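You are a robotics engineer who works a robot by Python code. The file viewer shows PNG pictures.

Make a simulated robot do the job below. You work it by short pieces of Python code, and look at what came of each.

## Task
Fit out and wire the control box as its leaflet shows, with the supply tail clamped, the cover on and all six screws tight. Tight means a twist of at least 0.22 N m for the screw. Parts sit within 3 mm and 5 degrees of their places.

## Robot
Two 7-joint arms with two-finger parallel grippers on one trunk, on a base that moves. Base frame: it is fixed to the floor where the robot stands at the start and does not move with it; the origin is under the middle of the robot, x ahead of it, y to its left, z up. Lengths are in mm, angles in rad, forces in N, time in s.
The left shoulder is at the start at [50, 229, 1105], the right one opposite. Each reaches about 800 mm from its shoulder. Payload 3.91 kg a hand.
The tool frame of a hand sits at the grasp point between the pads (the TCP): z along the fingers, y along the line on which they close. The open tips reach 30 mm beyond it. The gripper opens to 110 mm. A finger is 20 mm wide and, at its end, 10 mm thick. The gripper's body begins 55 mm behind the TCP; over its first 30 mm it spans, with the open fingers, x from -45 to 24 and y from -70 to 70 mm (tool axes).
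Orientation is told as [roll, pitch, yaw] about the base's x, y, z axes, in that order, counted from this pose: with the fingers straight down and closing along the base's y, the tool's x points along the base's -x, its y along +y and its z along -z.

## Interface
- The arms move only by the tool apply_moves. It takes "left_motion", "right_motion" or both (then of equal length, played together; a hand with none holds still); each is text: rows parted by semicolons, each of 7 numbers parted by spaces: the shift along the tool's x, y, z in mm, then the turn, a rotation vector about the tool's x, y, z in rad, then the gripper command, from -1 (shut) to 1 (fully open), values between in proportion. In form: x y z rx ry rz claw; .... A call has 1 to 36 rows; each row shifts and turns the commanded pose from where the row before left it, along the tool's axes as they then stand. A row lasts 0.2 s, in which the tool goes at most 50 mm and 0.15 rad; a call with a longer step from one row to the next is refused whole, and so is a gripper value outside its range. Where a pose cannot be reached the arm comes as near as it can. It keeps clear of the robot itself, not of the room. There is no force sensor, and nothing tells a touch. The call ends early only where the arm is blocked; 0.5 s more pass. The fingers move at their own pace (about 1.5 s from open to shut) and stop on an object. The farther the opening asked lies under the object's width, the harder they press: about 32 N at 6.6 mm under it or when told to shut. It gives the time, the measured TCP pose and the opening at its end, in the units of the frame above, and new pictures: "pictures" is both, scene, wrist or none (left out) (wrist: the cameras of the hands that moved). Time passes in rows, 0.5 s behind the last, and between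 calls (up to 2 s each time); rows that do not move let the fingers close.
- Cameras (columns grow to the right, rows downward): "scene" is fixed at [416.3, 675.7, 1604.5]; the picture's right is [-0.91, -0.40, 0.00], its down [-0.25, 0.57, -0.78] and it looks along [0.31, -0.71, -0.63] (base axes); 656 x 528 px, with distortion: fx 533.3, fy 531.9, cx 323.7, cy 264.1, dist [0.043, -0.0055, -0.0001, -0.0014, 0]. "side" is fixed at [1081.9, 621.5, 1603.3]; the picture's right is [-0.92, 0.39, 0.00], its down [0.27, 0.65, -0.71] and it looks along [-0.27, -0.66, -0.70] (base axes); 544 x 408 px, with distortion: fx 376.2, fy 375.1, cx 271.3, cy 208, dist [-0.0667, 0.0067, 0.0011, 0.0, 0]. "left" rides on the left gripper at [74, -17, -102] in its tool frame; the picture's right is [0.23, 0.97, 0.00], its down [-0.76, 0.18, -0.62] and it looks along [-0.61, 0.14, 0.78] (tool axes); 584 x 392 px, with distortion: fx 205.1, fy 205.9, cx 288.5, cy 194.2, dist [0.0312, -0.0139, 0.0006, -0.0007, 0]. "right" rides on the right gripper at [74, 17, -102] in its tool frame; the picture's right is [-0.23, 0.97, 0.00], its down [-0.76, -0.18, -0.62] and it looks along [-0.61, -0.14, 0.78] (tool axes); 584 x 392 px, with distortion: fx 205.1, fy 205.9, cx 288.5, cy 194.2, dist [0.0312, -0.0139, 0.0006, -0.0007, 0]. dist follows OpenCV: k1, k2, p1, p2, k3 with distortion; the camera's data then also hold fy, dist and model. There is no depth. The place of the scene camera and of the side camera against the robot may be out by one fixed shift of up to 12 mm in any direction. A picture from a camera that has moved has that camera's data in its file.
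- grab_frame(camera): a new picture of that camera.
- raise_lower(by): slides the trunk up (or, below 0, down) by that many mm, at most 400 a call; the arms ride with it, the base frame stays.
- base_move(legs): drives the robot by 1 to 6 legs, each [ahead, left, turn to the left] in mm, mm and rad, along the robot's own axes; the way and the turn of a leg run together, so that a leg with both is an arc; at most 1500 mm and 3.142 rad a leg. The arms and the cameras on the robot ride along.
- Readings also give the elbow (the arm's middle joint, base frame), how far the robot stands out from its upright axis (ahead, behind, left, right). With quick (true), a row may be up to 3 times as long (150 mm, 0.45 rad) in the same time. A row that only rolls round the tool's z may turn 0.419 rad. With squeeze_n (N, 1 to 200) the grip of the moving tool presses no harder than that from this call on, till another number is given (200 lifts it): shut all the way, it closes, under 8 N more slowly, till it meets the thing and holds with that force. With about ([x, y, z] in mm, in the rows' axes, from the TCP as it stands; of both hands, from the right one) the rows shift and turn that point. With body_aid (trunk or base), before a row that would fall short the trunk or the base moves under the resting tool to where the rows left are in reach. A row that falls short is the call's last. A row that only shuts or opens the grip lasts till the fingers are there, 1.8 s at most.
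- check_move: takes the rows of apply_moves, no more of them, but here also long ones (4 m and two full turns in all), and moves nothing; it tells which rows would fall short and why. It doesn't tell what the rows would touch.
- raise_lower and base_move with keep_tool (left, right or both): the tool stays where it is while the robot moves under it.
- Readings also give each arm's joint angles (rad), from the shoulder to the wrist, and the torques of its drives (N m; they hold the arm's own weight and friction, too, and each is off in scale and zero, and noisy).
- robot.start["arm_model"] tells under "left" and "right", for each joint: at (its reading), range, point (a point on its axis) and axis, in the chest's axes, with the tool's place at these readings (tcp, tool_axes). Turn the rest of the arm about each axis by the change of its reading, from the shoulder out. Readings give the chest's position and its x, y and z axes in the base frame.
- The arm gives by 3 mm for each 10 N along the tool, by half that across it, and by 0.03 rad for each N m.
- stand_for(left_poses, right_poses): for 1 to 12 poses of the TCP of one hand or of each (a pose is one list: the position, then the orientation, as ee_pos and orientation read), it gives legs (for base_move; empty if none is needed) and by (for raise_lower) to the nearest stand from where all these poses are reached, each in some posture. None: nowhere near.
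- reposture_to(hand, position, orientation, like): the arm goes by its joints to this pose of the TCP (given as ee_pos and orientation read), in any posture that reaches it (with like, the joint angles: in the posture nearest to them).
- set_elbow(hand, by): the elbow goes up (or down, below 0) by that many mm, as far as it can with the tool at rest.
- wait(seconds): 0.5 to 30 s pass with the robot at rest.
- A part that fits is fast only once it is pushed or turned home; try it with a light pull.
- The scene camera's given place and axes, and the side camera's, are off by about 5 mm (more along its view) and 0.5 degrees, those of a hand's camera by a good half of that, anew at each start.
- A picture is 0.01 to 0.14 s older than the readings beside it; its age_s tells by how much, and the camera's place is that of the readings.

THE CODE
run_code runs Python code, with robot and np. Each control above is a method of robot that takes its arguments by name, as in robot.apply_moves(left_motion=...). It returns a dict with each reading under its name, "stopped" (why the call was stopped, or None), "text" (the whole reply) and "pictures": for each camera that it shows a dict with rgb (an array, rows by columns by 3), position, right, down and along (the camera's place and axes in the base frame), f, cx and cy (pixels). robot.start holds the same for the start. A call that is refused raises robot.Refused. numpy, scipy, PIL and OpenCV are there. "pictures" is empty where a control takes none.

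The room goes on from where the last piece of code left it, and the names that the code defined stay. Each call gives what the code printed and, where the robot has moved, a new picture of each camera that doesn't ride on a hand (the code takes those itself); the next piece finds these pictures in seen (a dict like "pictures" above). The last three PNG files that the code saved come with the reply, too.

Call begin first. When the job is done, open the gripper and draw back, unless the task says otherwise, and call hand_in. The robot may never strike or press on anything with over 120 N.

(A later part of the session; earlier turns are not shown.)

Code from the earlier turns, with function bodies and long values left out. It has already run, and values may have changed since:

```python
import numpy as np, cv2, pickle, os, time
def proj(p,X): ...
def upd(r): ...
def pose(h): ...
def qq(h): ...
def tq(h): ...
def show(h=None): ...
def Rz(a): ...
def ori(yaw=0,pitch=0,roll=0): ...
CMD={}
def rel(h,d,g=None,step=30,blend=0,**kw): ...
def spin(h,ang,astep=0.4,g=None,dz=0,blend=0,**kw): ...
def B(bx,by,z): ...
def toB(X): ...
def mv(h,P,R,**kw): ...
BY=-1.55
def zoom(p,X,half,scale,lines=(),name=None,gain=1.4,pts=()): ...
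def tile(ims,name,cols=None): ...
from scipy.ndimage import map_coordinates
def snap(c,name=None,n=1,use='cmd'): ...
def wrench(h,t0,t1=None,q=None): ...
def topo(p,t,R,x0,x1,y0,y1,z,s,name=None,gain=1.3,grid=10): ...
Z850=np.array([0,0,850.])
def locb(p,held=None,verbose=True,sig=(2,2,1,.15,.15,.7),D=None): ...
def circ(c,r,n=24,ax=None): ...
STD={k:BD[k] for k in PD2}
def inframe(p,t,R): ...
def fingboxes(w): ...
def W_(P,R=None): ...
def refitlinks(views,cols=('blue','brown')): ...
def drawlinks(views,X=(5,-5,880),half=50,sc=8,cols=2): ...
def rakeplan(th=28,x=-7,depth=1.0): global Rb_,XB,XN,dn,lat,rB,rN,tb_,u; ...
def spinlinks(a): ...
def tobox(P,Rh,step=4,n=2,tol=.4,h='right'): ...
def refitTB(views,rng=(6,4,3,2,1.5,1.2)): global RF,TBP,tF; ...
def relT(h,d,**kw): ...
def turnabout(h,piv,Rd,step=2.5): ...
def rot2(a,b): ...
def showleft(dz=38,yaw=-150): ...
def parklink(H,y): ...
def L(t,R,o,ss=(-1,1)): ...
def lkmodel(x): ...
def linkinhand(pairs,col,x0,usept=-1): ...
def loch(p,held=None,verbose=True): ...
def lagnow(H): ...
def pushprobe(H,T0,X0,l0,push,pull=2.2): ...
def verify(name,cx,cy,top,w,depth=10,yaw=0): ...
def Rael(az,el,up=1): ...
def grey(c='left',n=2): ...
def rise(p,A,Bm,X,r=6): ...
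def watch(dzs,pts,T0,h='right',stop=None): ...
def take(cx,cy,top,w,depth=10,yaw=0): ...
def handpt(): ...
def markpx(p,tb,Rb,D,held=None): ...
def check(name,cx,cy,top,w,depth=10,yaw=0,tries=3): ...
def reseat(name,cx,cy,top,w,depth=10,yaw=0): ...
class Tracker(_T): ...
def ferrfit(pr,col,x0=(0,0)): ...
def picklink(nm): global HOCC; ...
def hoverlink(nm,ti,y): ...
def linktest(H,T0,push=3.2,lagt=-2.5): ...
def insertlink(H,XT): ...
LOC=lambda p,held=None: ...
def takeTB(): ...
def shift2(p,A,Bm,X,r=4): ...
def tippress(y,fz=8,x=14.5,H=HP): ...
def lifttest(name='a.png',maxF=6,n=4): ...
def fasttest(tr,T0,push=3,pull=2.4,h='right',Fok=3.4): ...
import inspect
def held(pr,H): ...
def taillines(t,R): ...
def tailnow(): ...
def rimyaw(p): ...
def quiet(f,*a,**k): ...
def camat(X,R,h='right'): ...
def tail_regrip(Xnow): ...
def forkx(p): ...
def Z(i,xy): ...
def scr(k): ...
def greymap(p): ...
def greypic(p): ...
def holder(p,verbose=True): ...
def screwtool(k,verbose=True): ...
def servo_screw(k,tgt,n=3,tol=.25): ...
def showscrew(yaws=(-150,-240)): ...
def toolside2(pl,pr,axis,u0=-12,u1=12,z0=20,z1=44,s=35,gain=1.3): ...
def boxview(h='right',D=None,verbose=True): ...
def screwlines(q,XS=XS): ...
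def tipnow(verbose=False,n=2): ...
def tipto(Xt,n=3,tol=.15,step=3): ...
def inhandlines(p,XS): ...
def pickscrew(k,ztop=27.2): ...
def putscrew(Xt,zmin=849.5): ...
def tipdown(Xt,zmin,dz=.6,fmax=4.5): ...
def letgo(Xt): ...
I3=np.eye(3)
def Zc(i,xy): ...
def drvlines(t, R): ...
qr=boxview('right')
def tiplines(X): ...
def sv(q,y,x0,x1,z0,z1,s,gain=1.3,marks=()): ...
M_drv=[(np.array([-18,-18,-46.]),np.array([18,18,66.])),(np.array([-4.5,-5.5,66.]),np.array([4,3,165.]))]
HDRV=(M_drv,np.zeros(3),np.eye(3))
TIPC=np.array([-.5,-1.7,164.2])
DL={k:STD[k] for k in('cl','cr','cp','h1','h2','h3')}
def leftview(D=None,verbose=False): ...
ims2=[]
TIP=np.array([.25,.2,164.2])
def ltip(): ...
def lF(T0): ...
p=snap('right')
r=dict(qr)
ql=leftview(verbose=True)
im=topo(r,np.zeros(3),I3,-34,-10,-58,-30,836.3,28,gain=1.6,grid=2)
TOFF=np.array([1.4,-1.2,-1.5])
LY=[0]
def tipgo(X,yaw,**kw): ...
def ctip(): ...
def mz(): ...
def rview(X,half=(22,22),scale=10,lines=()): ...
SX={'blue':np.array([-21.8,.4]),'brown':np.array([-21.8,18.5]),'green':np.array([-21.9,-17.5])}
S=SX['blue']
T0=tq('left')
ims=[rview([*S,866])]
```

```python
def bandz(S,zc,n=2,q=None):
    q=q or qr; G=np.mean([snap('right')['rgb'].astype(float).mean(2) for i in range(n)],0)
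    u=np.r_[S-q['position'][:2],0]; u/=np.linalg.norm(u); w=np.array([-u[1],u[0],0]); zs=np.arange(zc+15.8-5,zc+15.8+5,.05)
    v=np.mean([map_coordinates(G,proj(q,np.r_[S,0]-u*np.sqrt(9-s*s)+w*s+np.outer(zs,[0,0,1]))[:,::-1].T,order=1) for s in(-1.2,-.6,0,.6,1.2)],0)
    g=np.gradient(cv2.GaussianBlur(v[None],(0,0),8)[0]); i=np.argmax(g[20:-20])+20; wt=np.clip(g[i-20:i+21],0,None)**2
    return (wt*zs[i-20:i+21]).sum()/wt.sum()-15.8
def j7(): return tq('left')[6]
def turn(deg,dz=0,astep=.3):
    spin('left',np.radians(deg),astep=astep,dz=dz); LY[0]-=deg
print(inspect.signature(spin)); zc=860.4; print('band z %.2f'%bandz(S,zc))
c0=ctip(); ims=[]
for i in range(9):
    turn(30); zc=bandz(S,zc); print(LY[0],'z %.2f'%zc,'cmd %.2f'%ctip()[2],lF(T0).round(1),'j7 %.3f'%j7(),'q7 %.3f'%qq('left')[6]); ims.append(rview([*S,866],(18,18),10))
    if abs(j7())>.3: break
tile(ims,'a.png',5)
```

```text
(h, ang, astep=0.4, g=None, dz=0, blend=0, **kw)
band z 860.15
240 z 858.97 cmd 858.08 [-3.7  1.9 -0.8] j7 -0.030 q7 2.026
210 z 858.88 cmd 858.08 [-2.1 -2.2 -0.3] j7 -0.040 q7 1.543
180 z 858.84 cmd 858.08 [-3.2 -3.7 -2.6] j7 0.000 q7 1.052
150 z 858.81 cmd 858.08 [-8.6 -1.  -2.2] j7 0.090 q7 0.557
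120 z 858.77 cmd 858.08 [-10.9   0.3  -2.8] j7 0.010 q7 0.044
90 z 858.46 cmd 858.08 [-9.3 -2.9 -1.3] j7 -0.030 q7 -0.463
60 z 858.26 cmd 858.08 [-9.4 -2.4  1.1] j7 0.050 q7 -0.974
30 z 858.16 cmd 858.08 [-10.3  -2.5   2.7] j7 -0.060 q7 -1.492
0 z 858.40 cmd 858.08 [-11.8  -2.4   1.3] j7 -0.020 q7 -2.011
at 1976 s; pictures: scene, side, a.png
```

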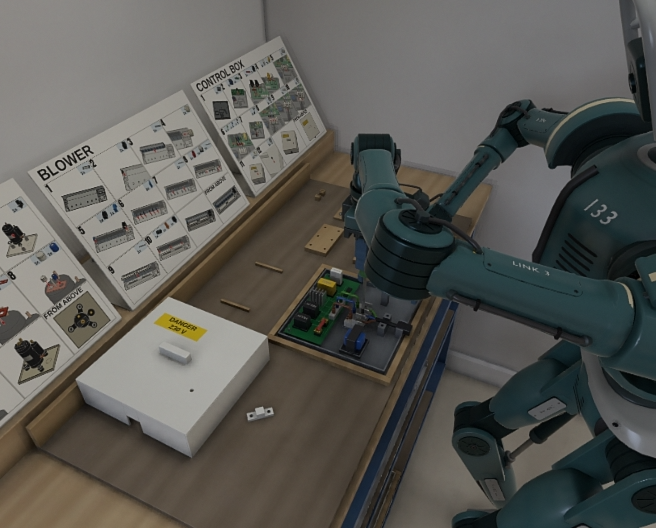

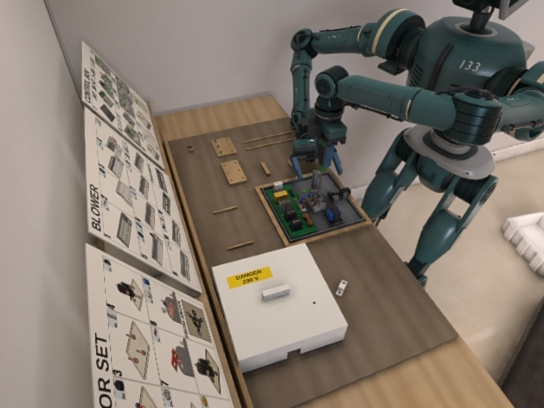

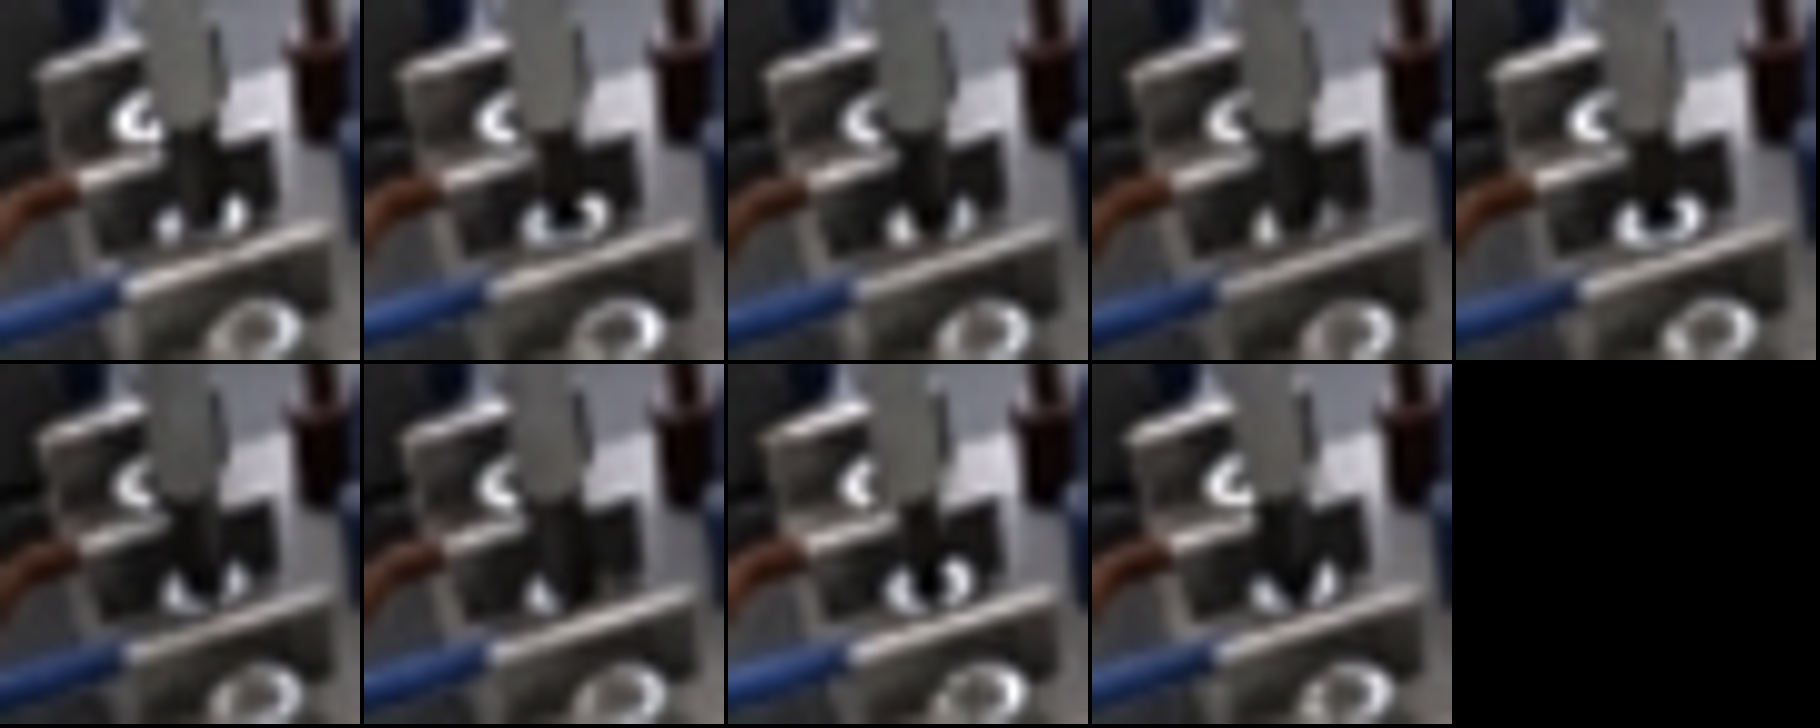

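```python
def setz(z,step=2.5): rel('left',[0,0,z-ctip()[2]],step=step)
def rewind(S,zc,yaw=270,pre=2.4):
    setz(zc+6,3); turn(LY[0]-yaw,astep=.4); tipgo([*S,zc+3],yaw,step=3); setz(zc-pre)
def rep(S,zc):
    z=bandz(S,zc); t=np.mean([j7()]); print(LY[0],'z %.2f cmd %.2f j7 %.3f'%(z,ctip()[2],t)); return z,t
setz(855.9); zc,t=rep(S,zc)
rewind(S,zc); zc,t=rep(S,zc)
for i in range(3):
    turn(90,dz=0); zc,t=rep(S,zc)
    if abs(t)>.25: break
rview([*S,866],(30,30),10).save('a.png')
```

```text
0 z 858.02 cmd 855.90 j7 -0.020
270 z 858.61 cmd 855.62 j7 -0.020
180 z 857.95 cmd 855.62 j7 -0.060
90 z 857.77 cmd 855.62 j7 -0.020
0 z 857.72 cmd 855.62 j7 0.020
at 1987 s; pictures: scene, side, a.png
```

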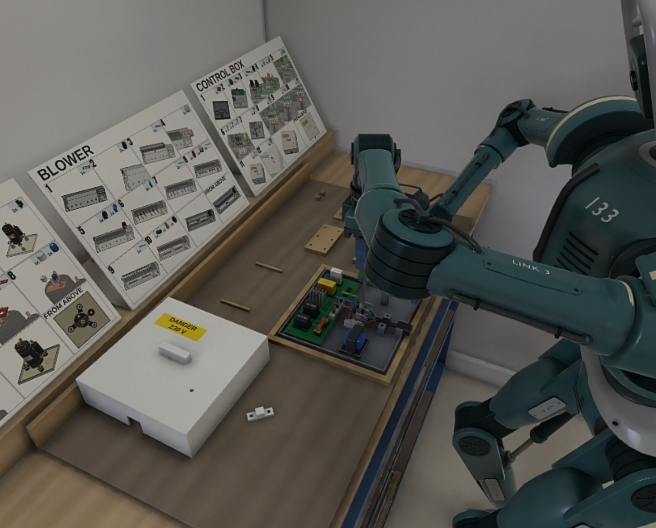

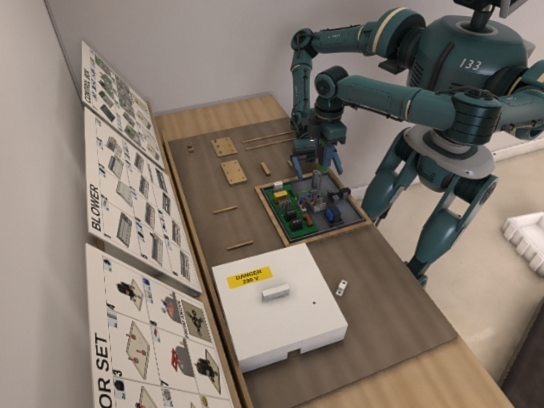

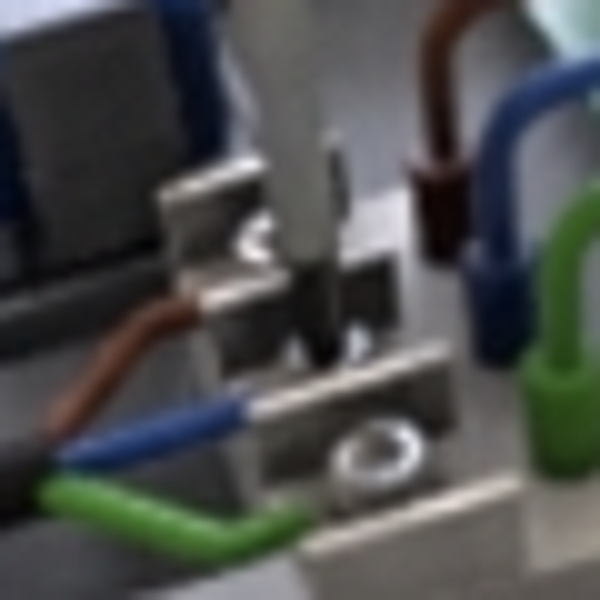

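```python
def stroke(S,zc,step=30,tmax=.16,pre=2.6,yaw=270):
    if LY[0]<yaw-1: rewind(S,zc,yaw,pre)
    out=[]; hit=False
    while LY[0]>step-1:
        turn(step); t=j7(); z=bandz(S,zc,n=1); out.append((LY[0],z,t))
        if abs(t)>tmax: hit=True; break
    zc=np.mean([o[1] for o in out[-3:]]); print('cmd %.1f |'%ctip()[2],' '.join('%d:%.2f/%.2f'%o for o in out)); return zc,hit
for k in range(3):
    zc,hit=stroke(S,zc)
    if hit: break
rview([*S,866],(30,30),10).save('a.png')
```

```text
cmd 855.1 | 240:857.90/-0.05 210:857.80/-0.04 180:857.82/0.05 150:857.66/0.04 120:857.60/0.03 90:856.73/-0.04 60:856.83/0.01 30:856.60/-0.05 0:856.75/-0.02
cmd 854.1 | 240:857.50/0.04 210:856.03/-0.04 180:856.40/-0.04 150:856.48/0.02 120:855.96/-0.01 90:856.39/-0.03 60:856.28/-0.04 30:856.06/-0.04 0:856.45/-0.05
cmd 853.7 | 240:856.46/-0.06 210:856.37/0.00 180:855.97/-0.04 150:856.10/-0.05 120:855.73/-0.03 90:855.77/0.00 60:855.76/0.00 30:855.62/0.00 0:855.78/0.02
at 2026 s; pictures: scene, side, a.png
```

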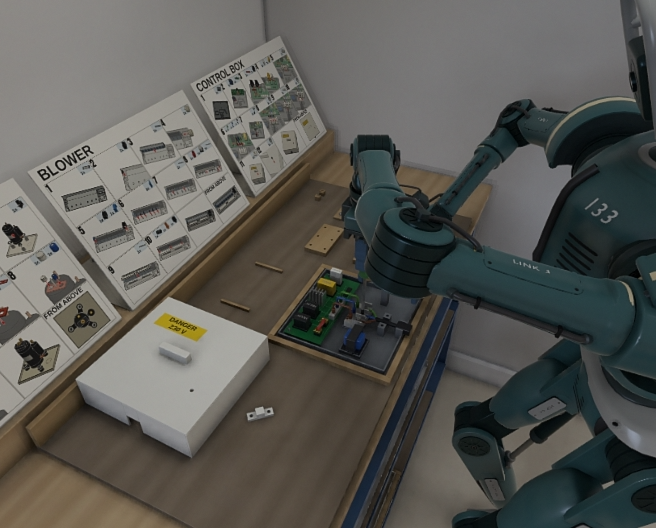

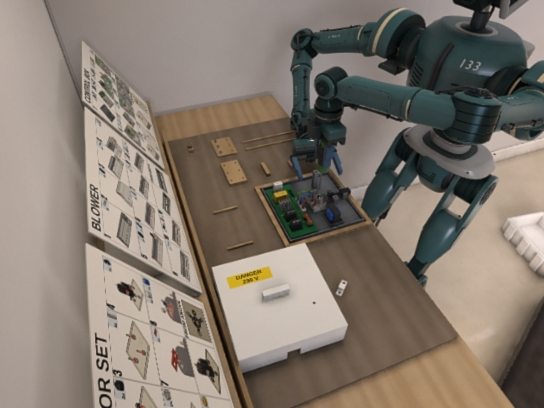

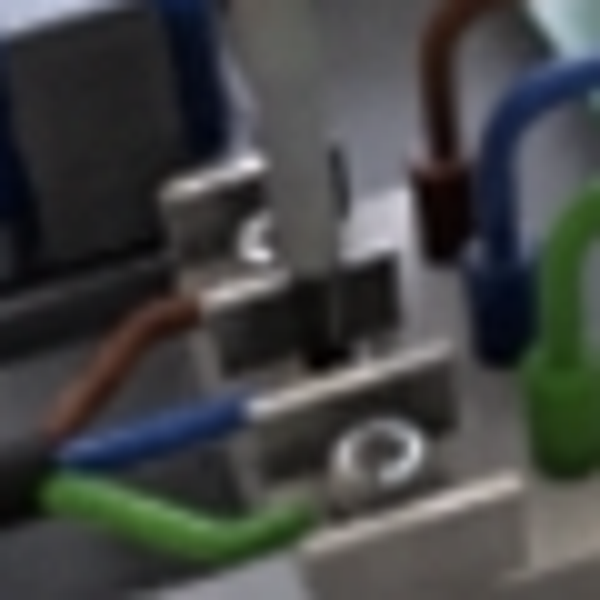

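```python
zc,hit=stroke(S,zc,step=10,tmax=.13,pre=3.4)
print(hit,LY)
```

```text
cmd 852.3 | 260:856.00/0.02 250:855.89/-0.04 240:855.87/-0.02 230:855.72/-0.08 220:855.84/0.00 210:855.53/-0.06 200:855.57/-0.05 190:855.55/0.01 180:855.65/-0.13 170:855.69/-0.07 160:855.58/-0.09 150:855.70/-0.15
True [150]
at 2039 s; pictures: scene, side
```

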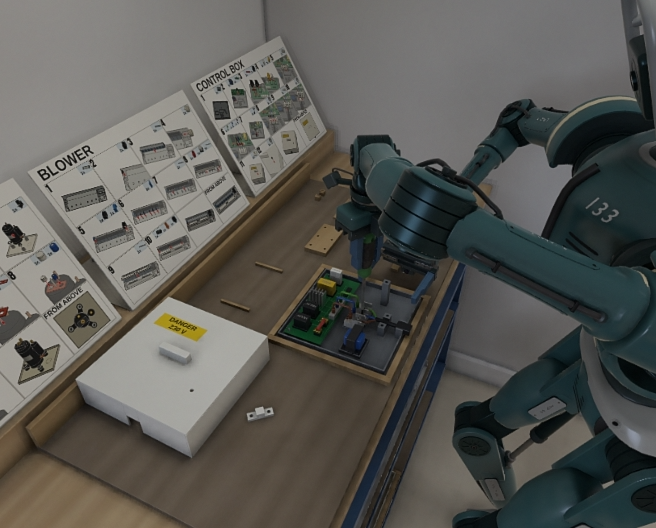

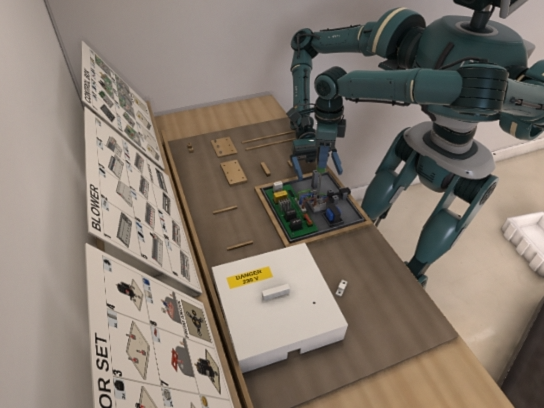

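```python
def tighten(S,zc,tgt=.34,step=5,nmax=30,ymin=-20):
    out=[]
    for i in range(nmax):
        if LY[0]-step<ymin: break
        turn(step); t=-j7(); z=bandz(S,zc,n=1); out.append((LY[0],z,t))
        if len(out)>=3 and np.mean([o[2] for o in out[-3:]])>tgt or t>tgt+.12 or z>zc+.8: break
    print('cmd %.1f |'%ctip()[2],' '.join('%d:%.2f/%.2f'%o for o in out)); return out
o=tighten(S,855.6,nmax=24)
```

```text
cmd 852.3 | 145:855.65/0.09 140:855.74/0.13 135:855.50/0.09 130:855.67/0.10 125:855.54/0.11 120:855.54/0.16 115:855.49/0.16 110:855.45/0.16 105:855.58/0.18 100:855.51/0.11 95:855.53/0.11 90:855.61/0.15 85:855.54/0.17 80:855.59/0.13 75:855.66/0.13 70:855.60/0.17 65:855.66/0.20 60:855.62/0.18 55:855.57/0.18 50:855.61/0.15 45:855.54/0.20 40:855.52/0.18 35:855.49/0.19 30:855.48/0.21
at 2052 s; pictures: scene, side
```

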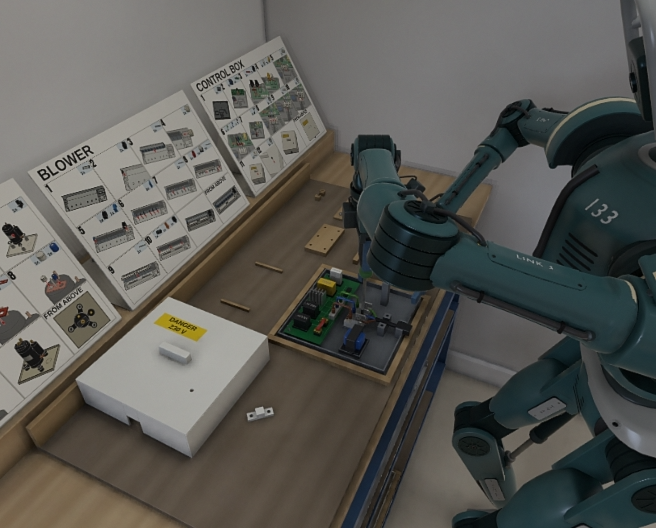

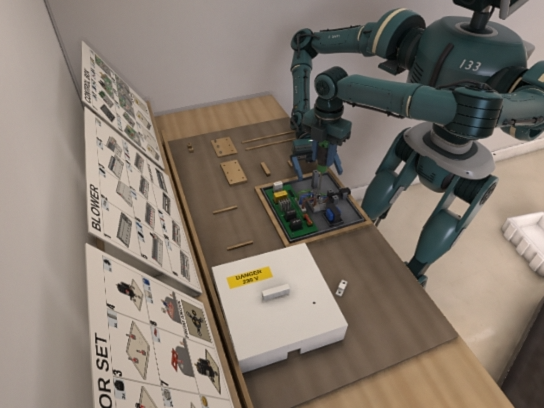

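```python
def tighten(S,zc,tgt=.34,step=10,nmax=30,ymin=0,nav=4):
    out=[]
    for i in range(nmax):
        if LY[0]-step<ymin: break
        turn(step); t=-j7(); z=bandz(S,zc,n=1); out.append((LY[0],z,t))
        if len(out)>=nav and np.mean([o[2] for o in out[-nav:]])>tgt or t>tgt+.14 or (i>3 and z>zc+1.0): break
    print('cmd %.1f |'%ctip()[2],' '.join('%d:%.2f/%.2f'%o for o in out)); return out
o=tighten(S,855.55)
rewind(S,855.5,275,pre=4); print('z',bandz(S,855.5))
o=tighten(S,855.5,tgt=.33,nmax=22)
```

```text
cmd 852.3 | 20:855.36/0.24 10:855.57/0.19 0:855.66/0.20
z 855.9299496369179
cmd 851.5 | 265:856.52/0.19 255:856.20/0.28 245:856.12/0.23 235:855.95/0.60
at 2062 s; pictures: scene, side
```

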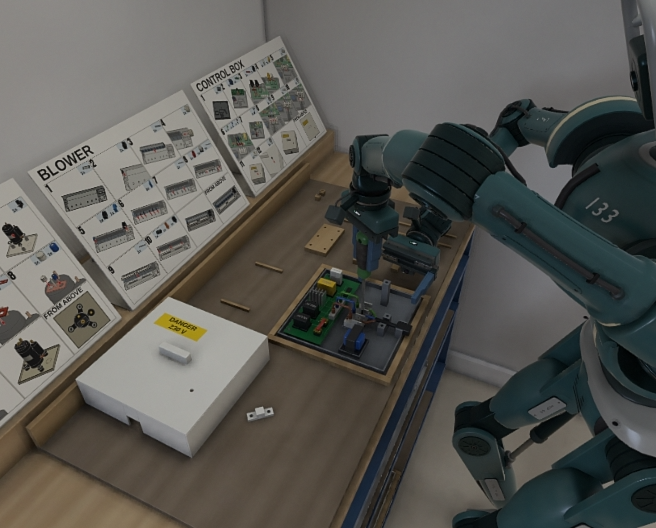

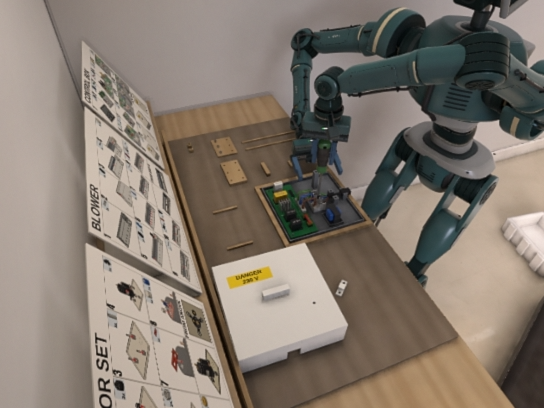

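```python
print([round(-j7(),2) for i in range(2)]); robot.wait(seconds=.5); print(-j7())
turn(-4); print('after unwinding',-j7()); turn(-3); print(-j7())
setz(866,3); tipgo([*S,885],LY[0],step=8)
rview([-18,0,862],(45,40),10,lines=[(circ(np.r_[SX[k],z],3),(0,255,0)) for k,z in(('blue',859.2),('brown',862.8),('green',862.8))]).save('a.png')
```

```text
[np.float64(0.6), np.float64(0.6)]
0.6
after unwinding 0.03
-0.07
at 2066 s; pictures: scene, side, a.png
```

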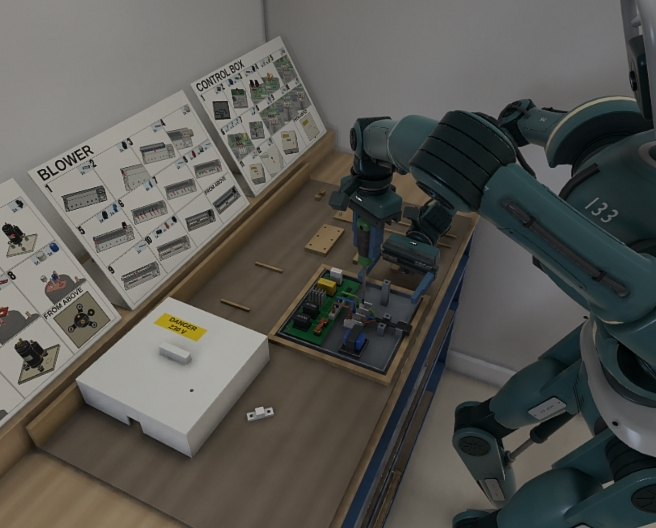

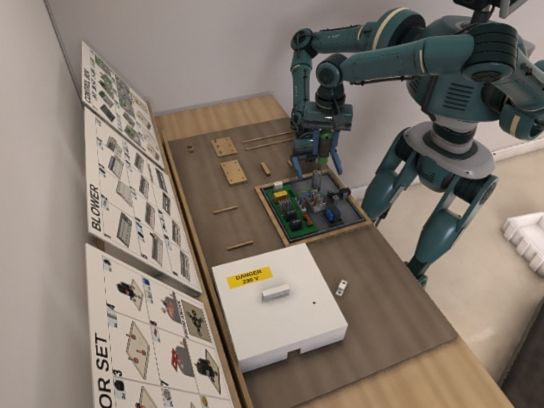

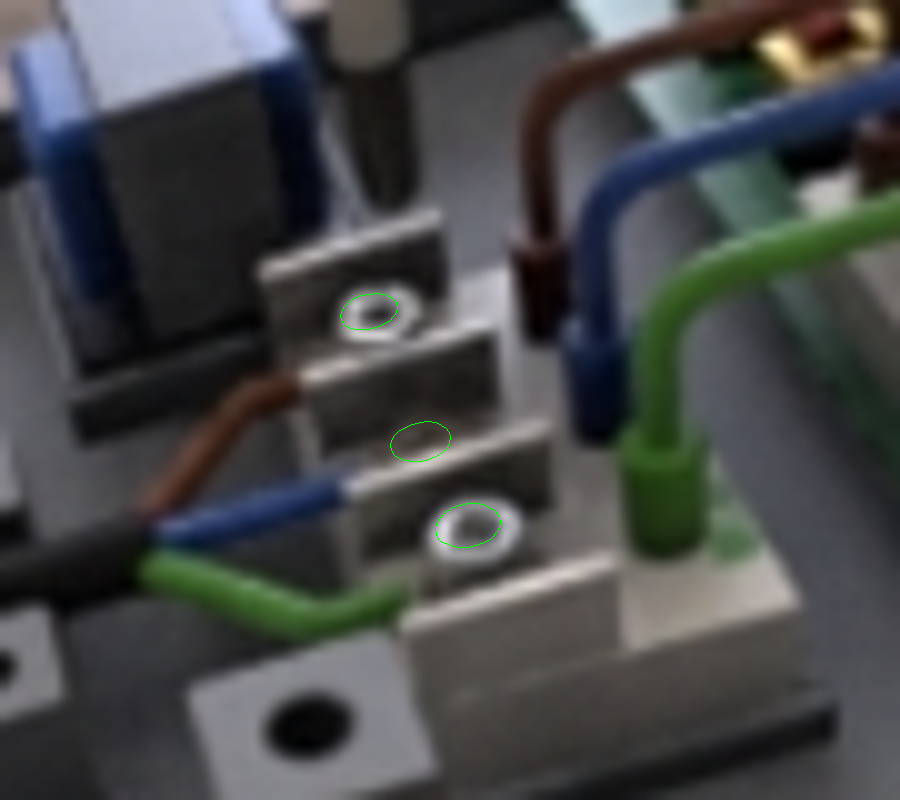

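```python
def relocate():
    global qr,BSH
    p=snap('right'); tb,Rb=locb(p,None,True,D={k:STD[k] for k in('cl','cr','cp')}); q=inframe(p,tb,Rb); print('camera in box',q['position'].round(2),'before',qr['position'].round(2)); return q
q_=relocate()
tipgo([*SX['brown'],880],270,step=8); ql=leftview(verbose=True); print(ql['tip'].round(2))
tile([zoom(ql,[-22,0,860],(40,40),10,gain=1.3),zoom(q_,[-22,0,862],(40,40),10,gain=1.5,lines=[(circ(np.r_[SX[k],z],3),(0,255,0)) for k,z in(('blue',859.2),('brown',862.8),('green',862.8))])],'a.png',2)
```

```text
pnp 3 marks, shift [0.07 0.26 0.92 0.11 0.04 0.02] max res 0.22 []
camera in box [ -51.31 -162.88  993.85] before [ -50.74 -161.81  992.21]
no marks
[-22.58  16.63 878.43]
at 2067 s; pictures: scene, side, a.png
```

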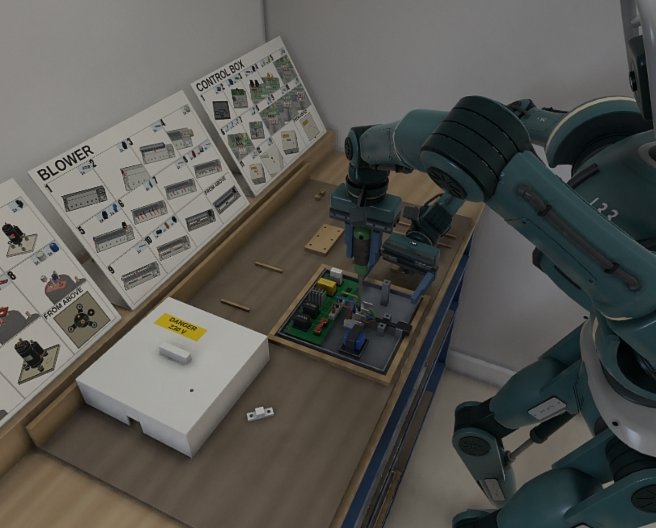

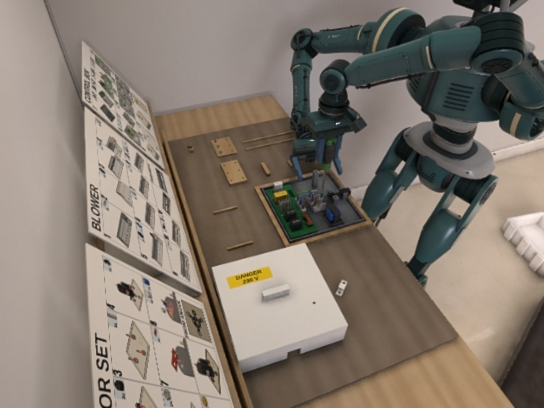

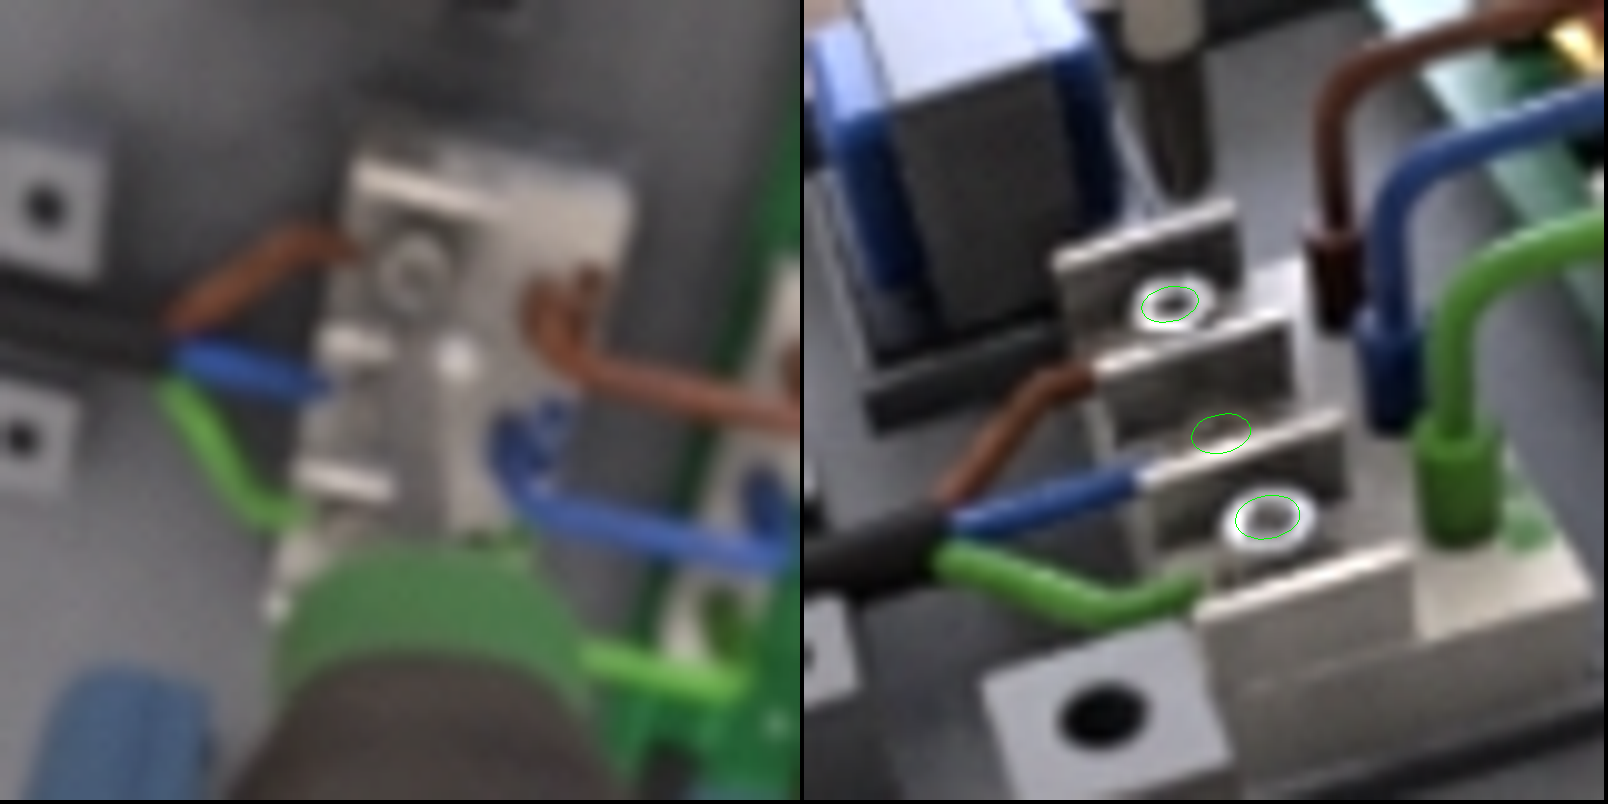

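```python
tipgo([-8,18,900],270,step=10); tipgo([10,18,900],0,step=10); ql=leftview(verbose=True)
G=np.mean([snap('left')['rgb'].astype(float) for i in range(4)],0); ql['rgb']=G.astype(np.uint8)
zoom(ql,[-22,0,860],(40,30),16,gain=1.3,name='a.png')
```

```text
pnp 3 marks, shift [ 1.21 -0.8  -0.66 -0.01 -0.05 -0.8 ] max res 0.23 []
at 2077 s; pictures: scene, side, a.png
```

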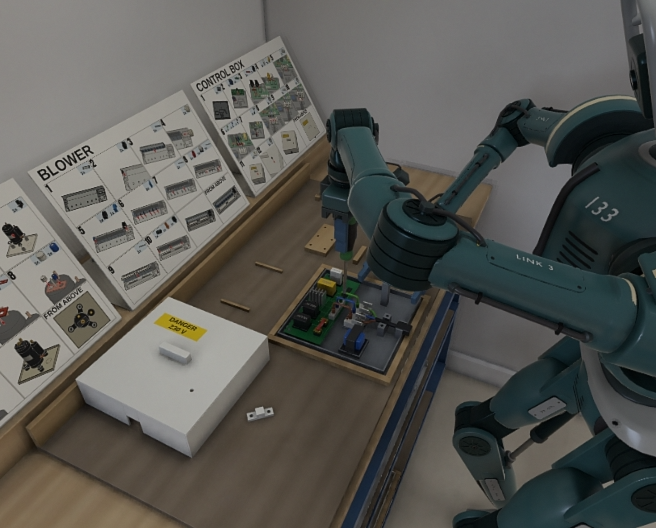

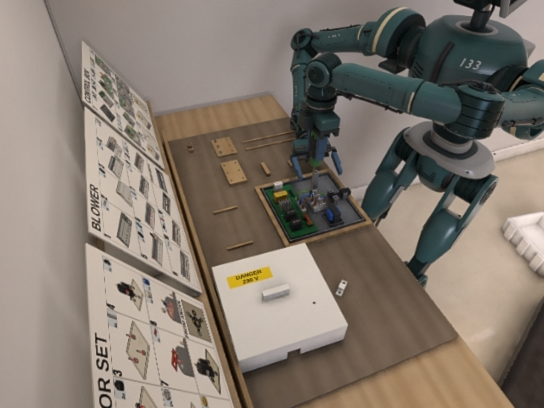

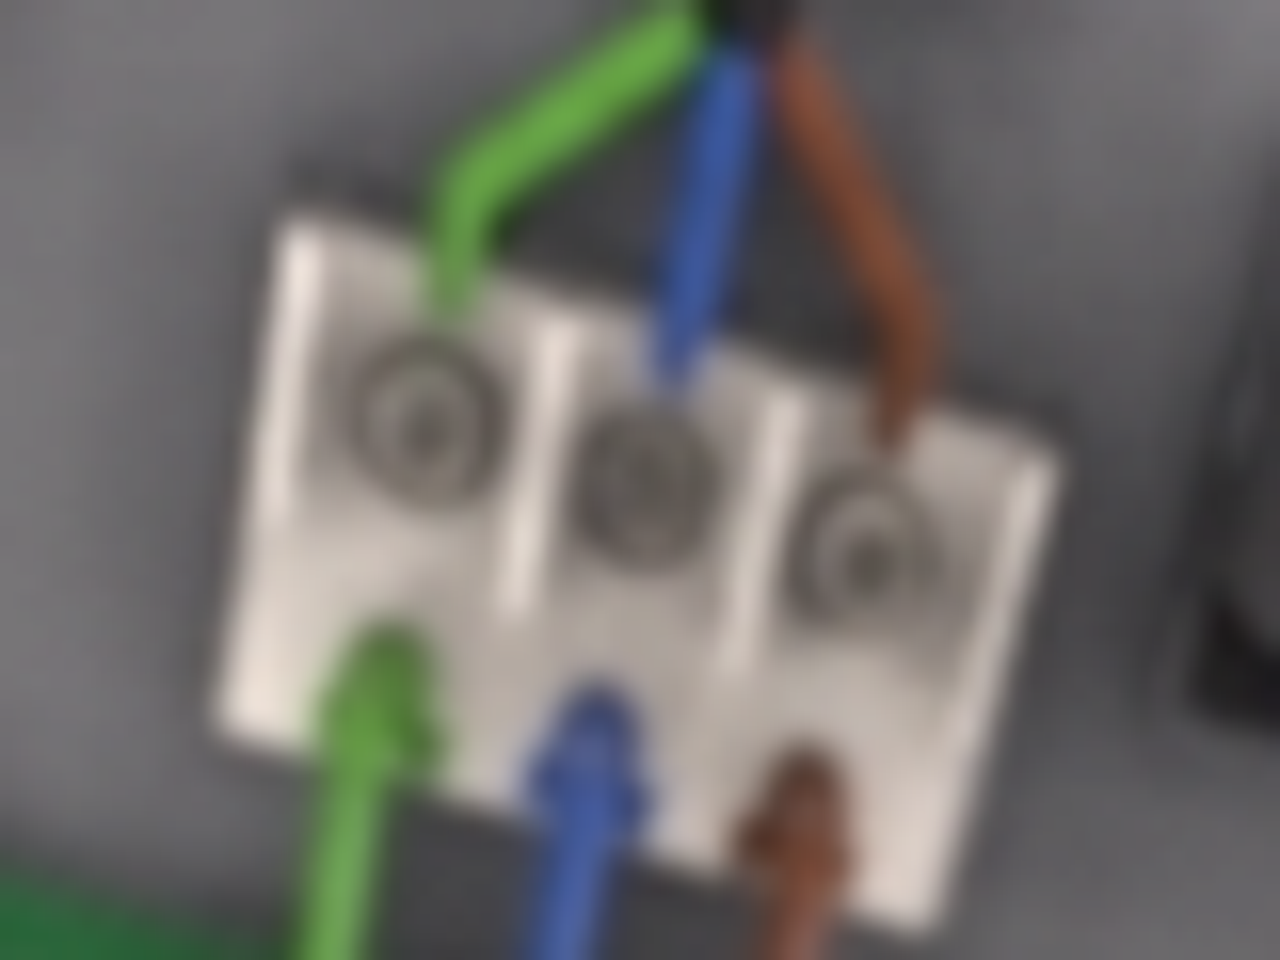

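```python
def engage(S,ztop,yaw=270):
    c=ctip(); tipgo([c[0],c[1],max(c[2],ztop+30)],LY[0],step=8); tipgo([*S,ztop+30],yaw,step=12); tipgo([*S,ztop+3],yaw,step=6); im0=rview([*S,ztop+3],(20,20),10)
    setz(ztop-1); im1=rview([*S,ztop+3],(20,20),10); setz(ztop-5); z=bandz(S,ztop-2.5); im2=rview([*S,ztop+3],(20,20),10); print('tip z %.2f, %.2f under the top'%(z,ztop-z))
    tile([im0,im1,im2],'a.png',3); return z
ST={}
def screwin(S,zc,key,maxstrokes=8,tgt=.33,pre=3.2,zf=None):
    zf=zf or (lambda zc:bandz(S,zc,n=1)); st=ST.setdefault(key,dict(level=0,hist=[],tot=0)); n=0; out=[]
    while True:
        step=(30,10,2.5)[st['level']]
        if LY[0]-step<-.1:
            print('cmd %.1f |'%ctip()[2],' '.join('%d:%.1f/%.2f'%o for o in out)); out=[]; n+=1
            if n>=maxstrokes: return zc,False
            rewind(S,zc,270+LY[0]+(4 if st['level'] else 0),pre+.4*st['level'])
        turn(step); st['tot']+=step; t=-j7(); z=zf(zc); out.append((LY[0],z,t)); st['hist'].append((st['tot'],z,t))
        if abs(z-zc)<2.5: zc=.6*zc+.4*z
        if ctip()[2]>zc-pre+.7: setz(zc-pre)
        m=np.mean([h[2] for h in st['hist'][-3:]])
        if st['level']==0 and (m>.08 or t>.13): st['level']=1
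        if st['level']==1 and (m>.155 or t>.22): st['level']=2
        if t>tgt+.05 or (t>tgt and st['hist'][-2][2]>tgt-.05):
            print('cmd %.1f |'%ctip()[2],' '.join('%d:%.1f/%.2f'%o for o in out)); print('TIGHT',t,'after',st['tot']); return zc,True
for k in SX: SX[k]=SX[k]+[.5,0]
S=SX['brown']; zc=engage(S,862.8)
```

```text
Traceback (most recent call last):
  File "code266", line 3, in engage
    c=ctip(); tipgo([c[0],c[1],max(c[2],ztop+30)],LY[0],step=8); tipgo([*S,ztop+30],yaw,step=12); tipgo([*S,ztop+3],yaw,step=6); im0=rview([*S,ztop+3],(20,20),10)
              ~~~~~^^^^^^^^^^^^^^^^^^^^^^^^^^^^^^^^^^^^^^^^^^^^
  File "code256", line 4, in tipgo
    R=Rz(BY)@ori(yaw); LY[0]=yaw; return mv('left',B(*(np.array(X,float)+TOFF))-R@TIP,R,**kw)
                                         ~~^^^^^^^^^^^^^^^^^^^^^^^^^^^^^^^^^^^^^^^^^^^^^^^^^^
  File "code31", line 19, in mv
    return safe(h,route(h,P,R),**kw)
                  ~~~~~^^^^^^^
  File "code31", line 9, in route
    q=qq(h).copy(); j7=q[6]; q[6]=0; Rz7=Rz(np.degrees(-sg*j7))
      ~~^^^
KeyError: 'r'
at 2077 s; pictures: none, as the robot has not moved
```

```python
del ST
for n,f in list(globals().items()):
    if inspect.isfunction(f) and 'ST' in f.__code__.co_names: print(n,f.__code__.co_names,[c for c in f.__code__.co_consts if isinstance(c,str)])
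```

```text
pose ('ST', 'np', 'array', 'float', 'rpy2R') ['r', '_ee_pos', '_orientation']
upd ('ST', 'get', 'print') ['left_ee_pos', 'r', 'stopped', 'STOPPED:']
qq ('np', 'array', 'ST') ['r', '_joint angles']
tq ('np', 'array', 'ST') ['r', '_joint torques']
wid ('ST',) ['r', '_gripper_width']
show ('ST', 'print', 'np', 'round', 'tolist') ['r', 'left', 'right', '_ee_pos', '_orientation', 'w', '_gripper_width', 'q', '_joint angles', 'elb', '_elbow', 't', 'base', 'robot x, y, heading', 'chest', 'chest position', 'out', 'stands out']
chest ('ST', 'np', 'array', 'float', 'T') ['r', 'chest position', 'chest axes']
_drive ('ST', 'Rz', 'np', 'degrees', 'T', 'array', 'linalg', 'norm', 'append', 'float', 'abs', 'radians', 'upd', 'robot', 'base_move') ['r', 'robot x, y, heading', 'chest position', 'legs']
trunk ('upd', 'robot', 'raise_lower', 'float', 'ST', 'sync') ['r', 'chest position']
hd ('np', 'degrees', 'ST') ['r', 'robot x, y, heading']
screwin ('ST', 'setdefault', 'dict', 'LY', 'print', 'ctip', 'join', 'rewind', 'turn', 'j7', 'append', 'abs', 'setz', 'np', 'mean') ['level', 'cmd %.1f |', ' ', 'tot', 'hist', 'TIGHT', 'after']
at 2077 s; pictures: none, as the robot has not moved
```

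```python
ST={}; upd(robot.wait(seconds=.5)); show()
SCREWS={}
def screwin(S,zc,key,maxstrokes=8,tgt=.33,pre=3.2,zf=None):
    zf=zf or (lambda zc:bandz(S,zc,n=1)); st=SCREWS.setdefault(key,dict(level=0,hist=[],tot=0)); n=0; out=[]
    while True:
        step=(30,10,2.5)[st['level']]
        if LY[0]-step<-.1:
            print('cmd %.1f |'%ctip()[2],' '.join('%d:%.1f/%.2f'%o for o in out)); out=[]; n+=1
            if n>=maxstrokes: return zc,False
            rewind(S,zc,270+(LY[0] if LY[0]<15 else 0)+(4 if st['level'] else 0),pre+.4*st['level'])
        turn(step); st['tot']+=step; t=-j7(); z=zf(zc); out.append((LY[0],z,t)); st['hist'].append((st['tot'],z,t))
        if abs(z-zc)<2.5: zc=.6*zc+.4*z
        if t>tgt+.05 or (t>tgt and st['hist'][-2][2]>tgt-.05):
            print('cmd %.1f |'%ctip()[2],' '.join('%d:%.1f/%.2f'%o for o in out)); print('TIGHT',t,'after',st['tot']); return zc,True
        if ctip()[2]>zc-pre+.7: setz(zc-pre)
        m=np.mean([h[2] for h in st['hist'][-3:]])
        if st['level']==0 and len(st['hist'])>2 and (m>.08 or t>.13): st['level']=1
        if st['level']==1 and (m>.155 or t>.22): st['level']=2
print(SX); S=SX['brown']; zc=engage(S,862.8)
```

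```text
left [691.6, -37.2, 1062.9] [-0.001, -0.004, -0.026] w 32.8 q [1.79, -0.0, -1.66, 1.26, -1.33, 1.55, -2.14] elb [519.3, 213.4, 1253.3]
right [623.7, -129.8, 901.1] [0.01, 1.365, -1.737] w 110.1 q [0.77, 1.22, -1.54, 2.0, 0.3, 0.37, -2.56] elb [473.8, -543.0, 1100.2]
t 2077.7 base [227.0, -71.5, 0.227] chest [222.7, -71.4, 1186.3] out [511.0, 295.0, 295.0, 576.0]
{'blue': array([-21.3,   0.4]), 'brown': array([-21.3,  18.5]), 'green': array([-21.4, -17.5])}
tip z 860.13, 2.67 under the top
at 2090 s; pictures: scene, side, a.png
```

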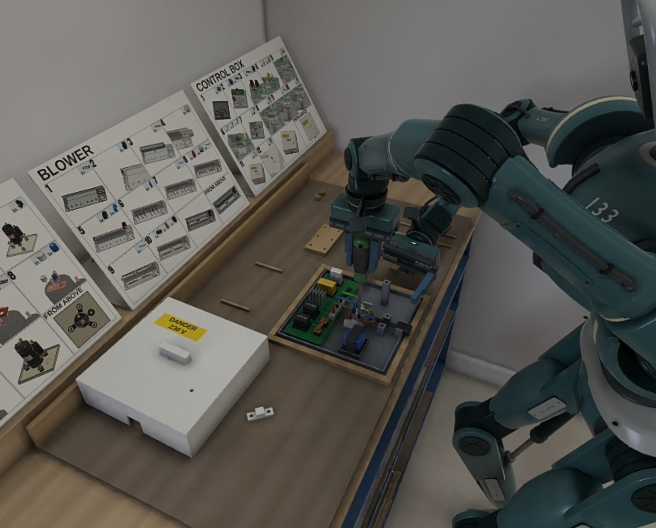

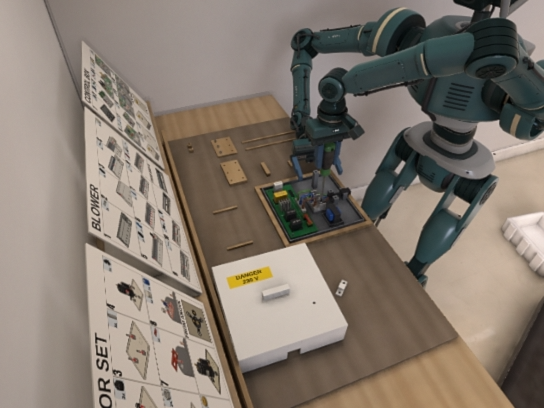

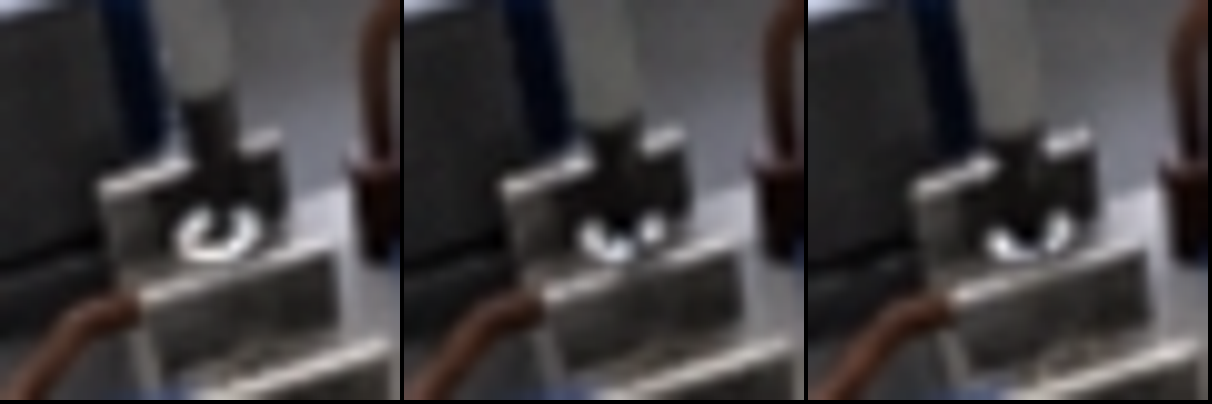

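```python
zc,ok=screwin(S,zc,'brown',maxstrokes=4,pre=2.8); print(zc,SCREWS['brown']['level']); rview([*S,864],(30,30),10).save('a.png')
```

```text
cmd 856.3 | 240:859.5/-0.01 210:859.4/0.05 180:859.3/-0.00 150:859.0/-0.01 120:856.3/0.03 90:858.7/0.03 60:858.7/0.02 30:858.7/0.03 0:858.7/0.07
cmd 855.0 | 240:858.8/-0.00 210:856.4/0.08 180:858.5/0.01 150:858.4/-0.00 120:856.5/0.05 90:857.3/0.03 60:858.3/-0.00 30:856.8/-0.00 0:857.4/0.07
cmd 854.6 | 240:858.4/-0.04 210:856.5/0.02 180:856.7/-0.00 150:857.1/-0.02 120:856.4/-0.01 90:856.9/0.03 60:857.1/0.02 30:856.7/0.08 0:857.0/-0.04
cmd 854.1 | 240:856.7/0.04 210:856.5/0.02 180:856.8/0.01 150:856.7/0.06 120:856.2/0.08 90:856.3/0.06 60:856.2/0.04 30:856.4/-0.02 0:856.3/0.03
856.3177061620981 0
at 2138 s; pictures: scene, side, a.png
```

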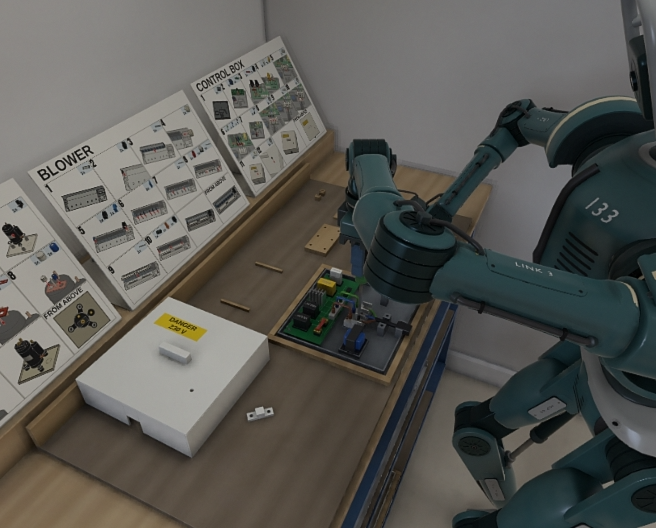

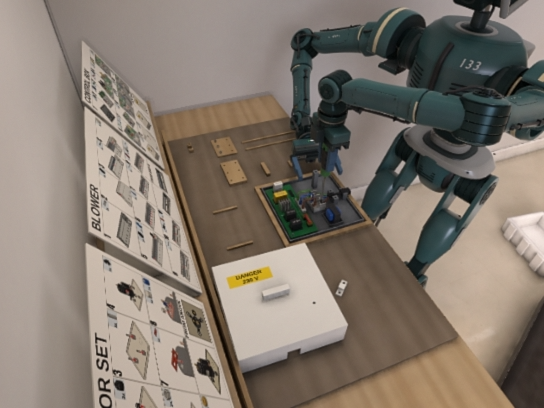

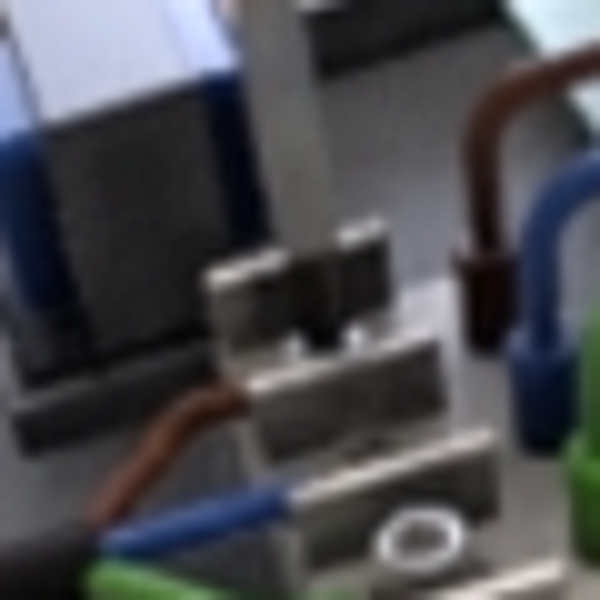

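```python
rewind(S,zc,270,2.8)
zc,ok=screwin(S,zc,'brown',maxstrokes=4,pre=3); print(zc,ok,SCREWS['brown']['level']); rview([*S,864],(30,30),10).save('a.png')
```

```text
cmd 853.5 | 240:856.3/0.02 210:858.4/0.08 180:858.4/-0.03 150:858.9/0.05 120:859.3/0.02 90:859.7/-0.01 60:859.8/0.04 30:855.8/0.04 0:855.3/-0.02
cmd 852.9 | 240:857.3/0.05 210:856.7/-0.01 180:856.6/0.03 150:856.1/0.04 120:856.0/-0.00 90:856.0/0.03 60:856.0/0.08 30:855.6/0.05 0:855.8/0.12
cmd 852.5 | 264:856.6/0.06 254:856.9/0.03 244:856.8/-0.00 234:856.9/0.03 224:856.4/0.06 214:856.4/0.05 204:856.2/0.01 194:856.5/0.02 184:856.6/0.07 174:856.5/0.02 164:856.3/0.04 154:855.9/0.05 144:855.9/0.02 134:856.0/-0.00 124:855.6/0.04 114:855.6/0.03 104:855.5/0.07 94:855.8/0.05 84:855.5/0.05 74:855.4/0.06 64:855.5/0.03 54:855.6/0.04 44:855.3/0.09 34:855.4/0.04 24:855.5/0.06 14:855.6/0.06 4:855.4/0.14
cmd 852.1 | 268:856.2/0.13 258:855.9/0.11 248:856.0/0.16 238:855.8/0.15 228:855.8/0.17 225:856.0/0.16 223:855.9/0.16 220:855.6/0.17 218:856.0/0.17 215:855.9/0.13 213:855.9/0.13 210:855.9/0.14 208:855.8/0.18 205:855.6/0.21 203:855.6/0.19 200:855.8/0.19 198:855.8/0.20 195:855.7/0.19 193:855.8/0.18 190:855.7/0.17 188:855.8/0.12 185:855.7/0.22 183:855.9/0.16 180:855.9/0.18 178:855.8/0.19 175:855.6/0.14 173:855.9/0.18 170:855.8/0.17 168:855.7/0.22 165:855.9/0.24 163:855.6/0.23 160:855.9/0.21 158:855.7/0.21 155:855.8/0.20 153:855.8/0.28 150:855.8/0.24 148:855.6/0.23 145:855.7/0.19 143:855.7/0.25 140:855.8/0.25 138:855.6/0.27 135:855.7/0.28 133:855.7/0.24 130:855.8/0.27 128:855.6/0.23 125:855.7/0.28 123:855.6/0.28 120:855.5/0.19 118:855.4/0.24 115:855.6/0.27 113:855.4/0.41
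TIGHT 0.41 after 2055.0
855.4849909730787 True 2
at 2218 s; pictures: scene, side, a.png
```

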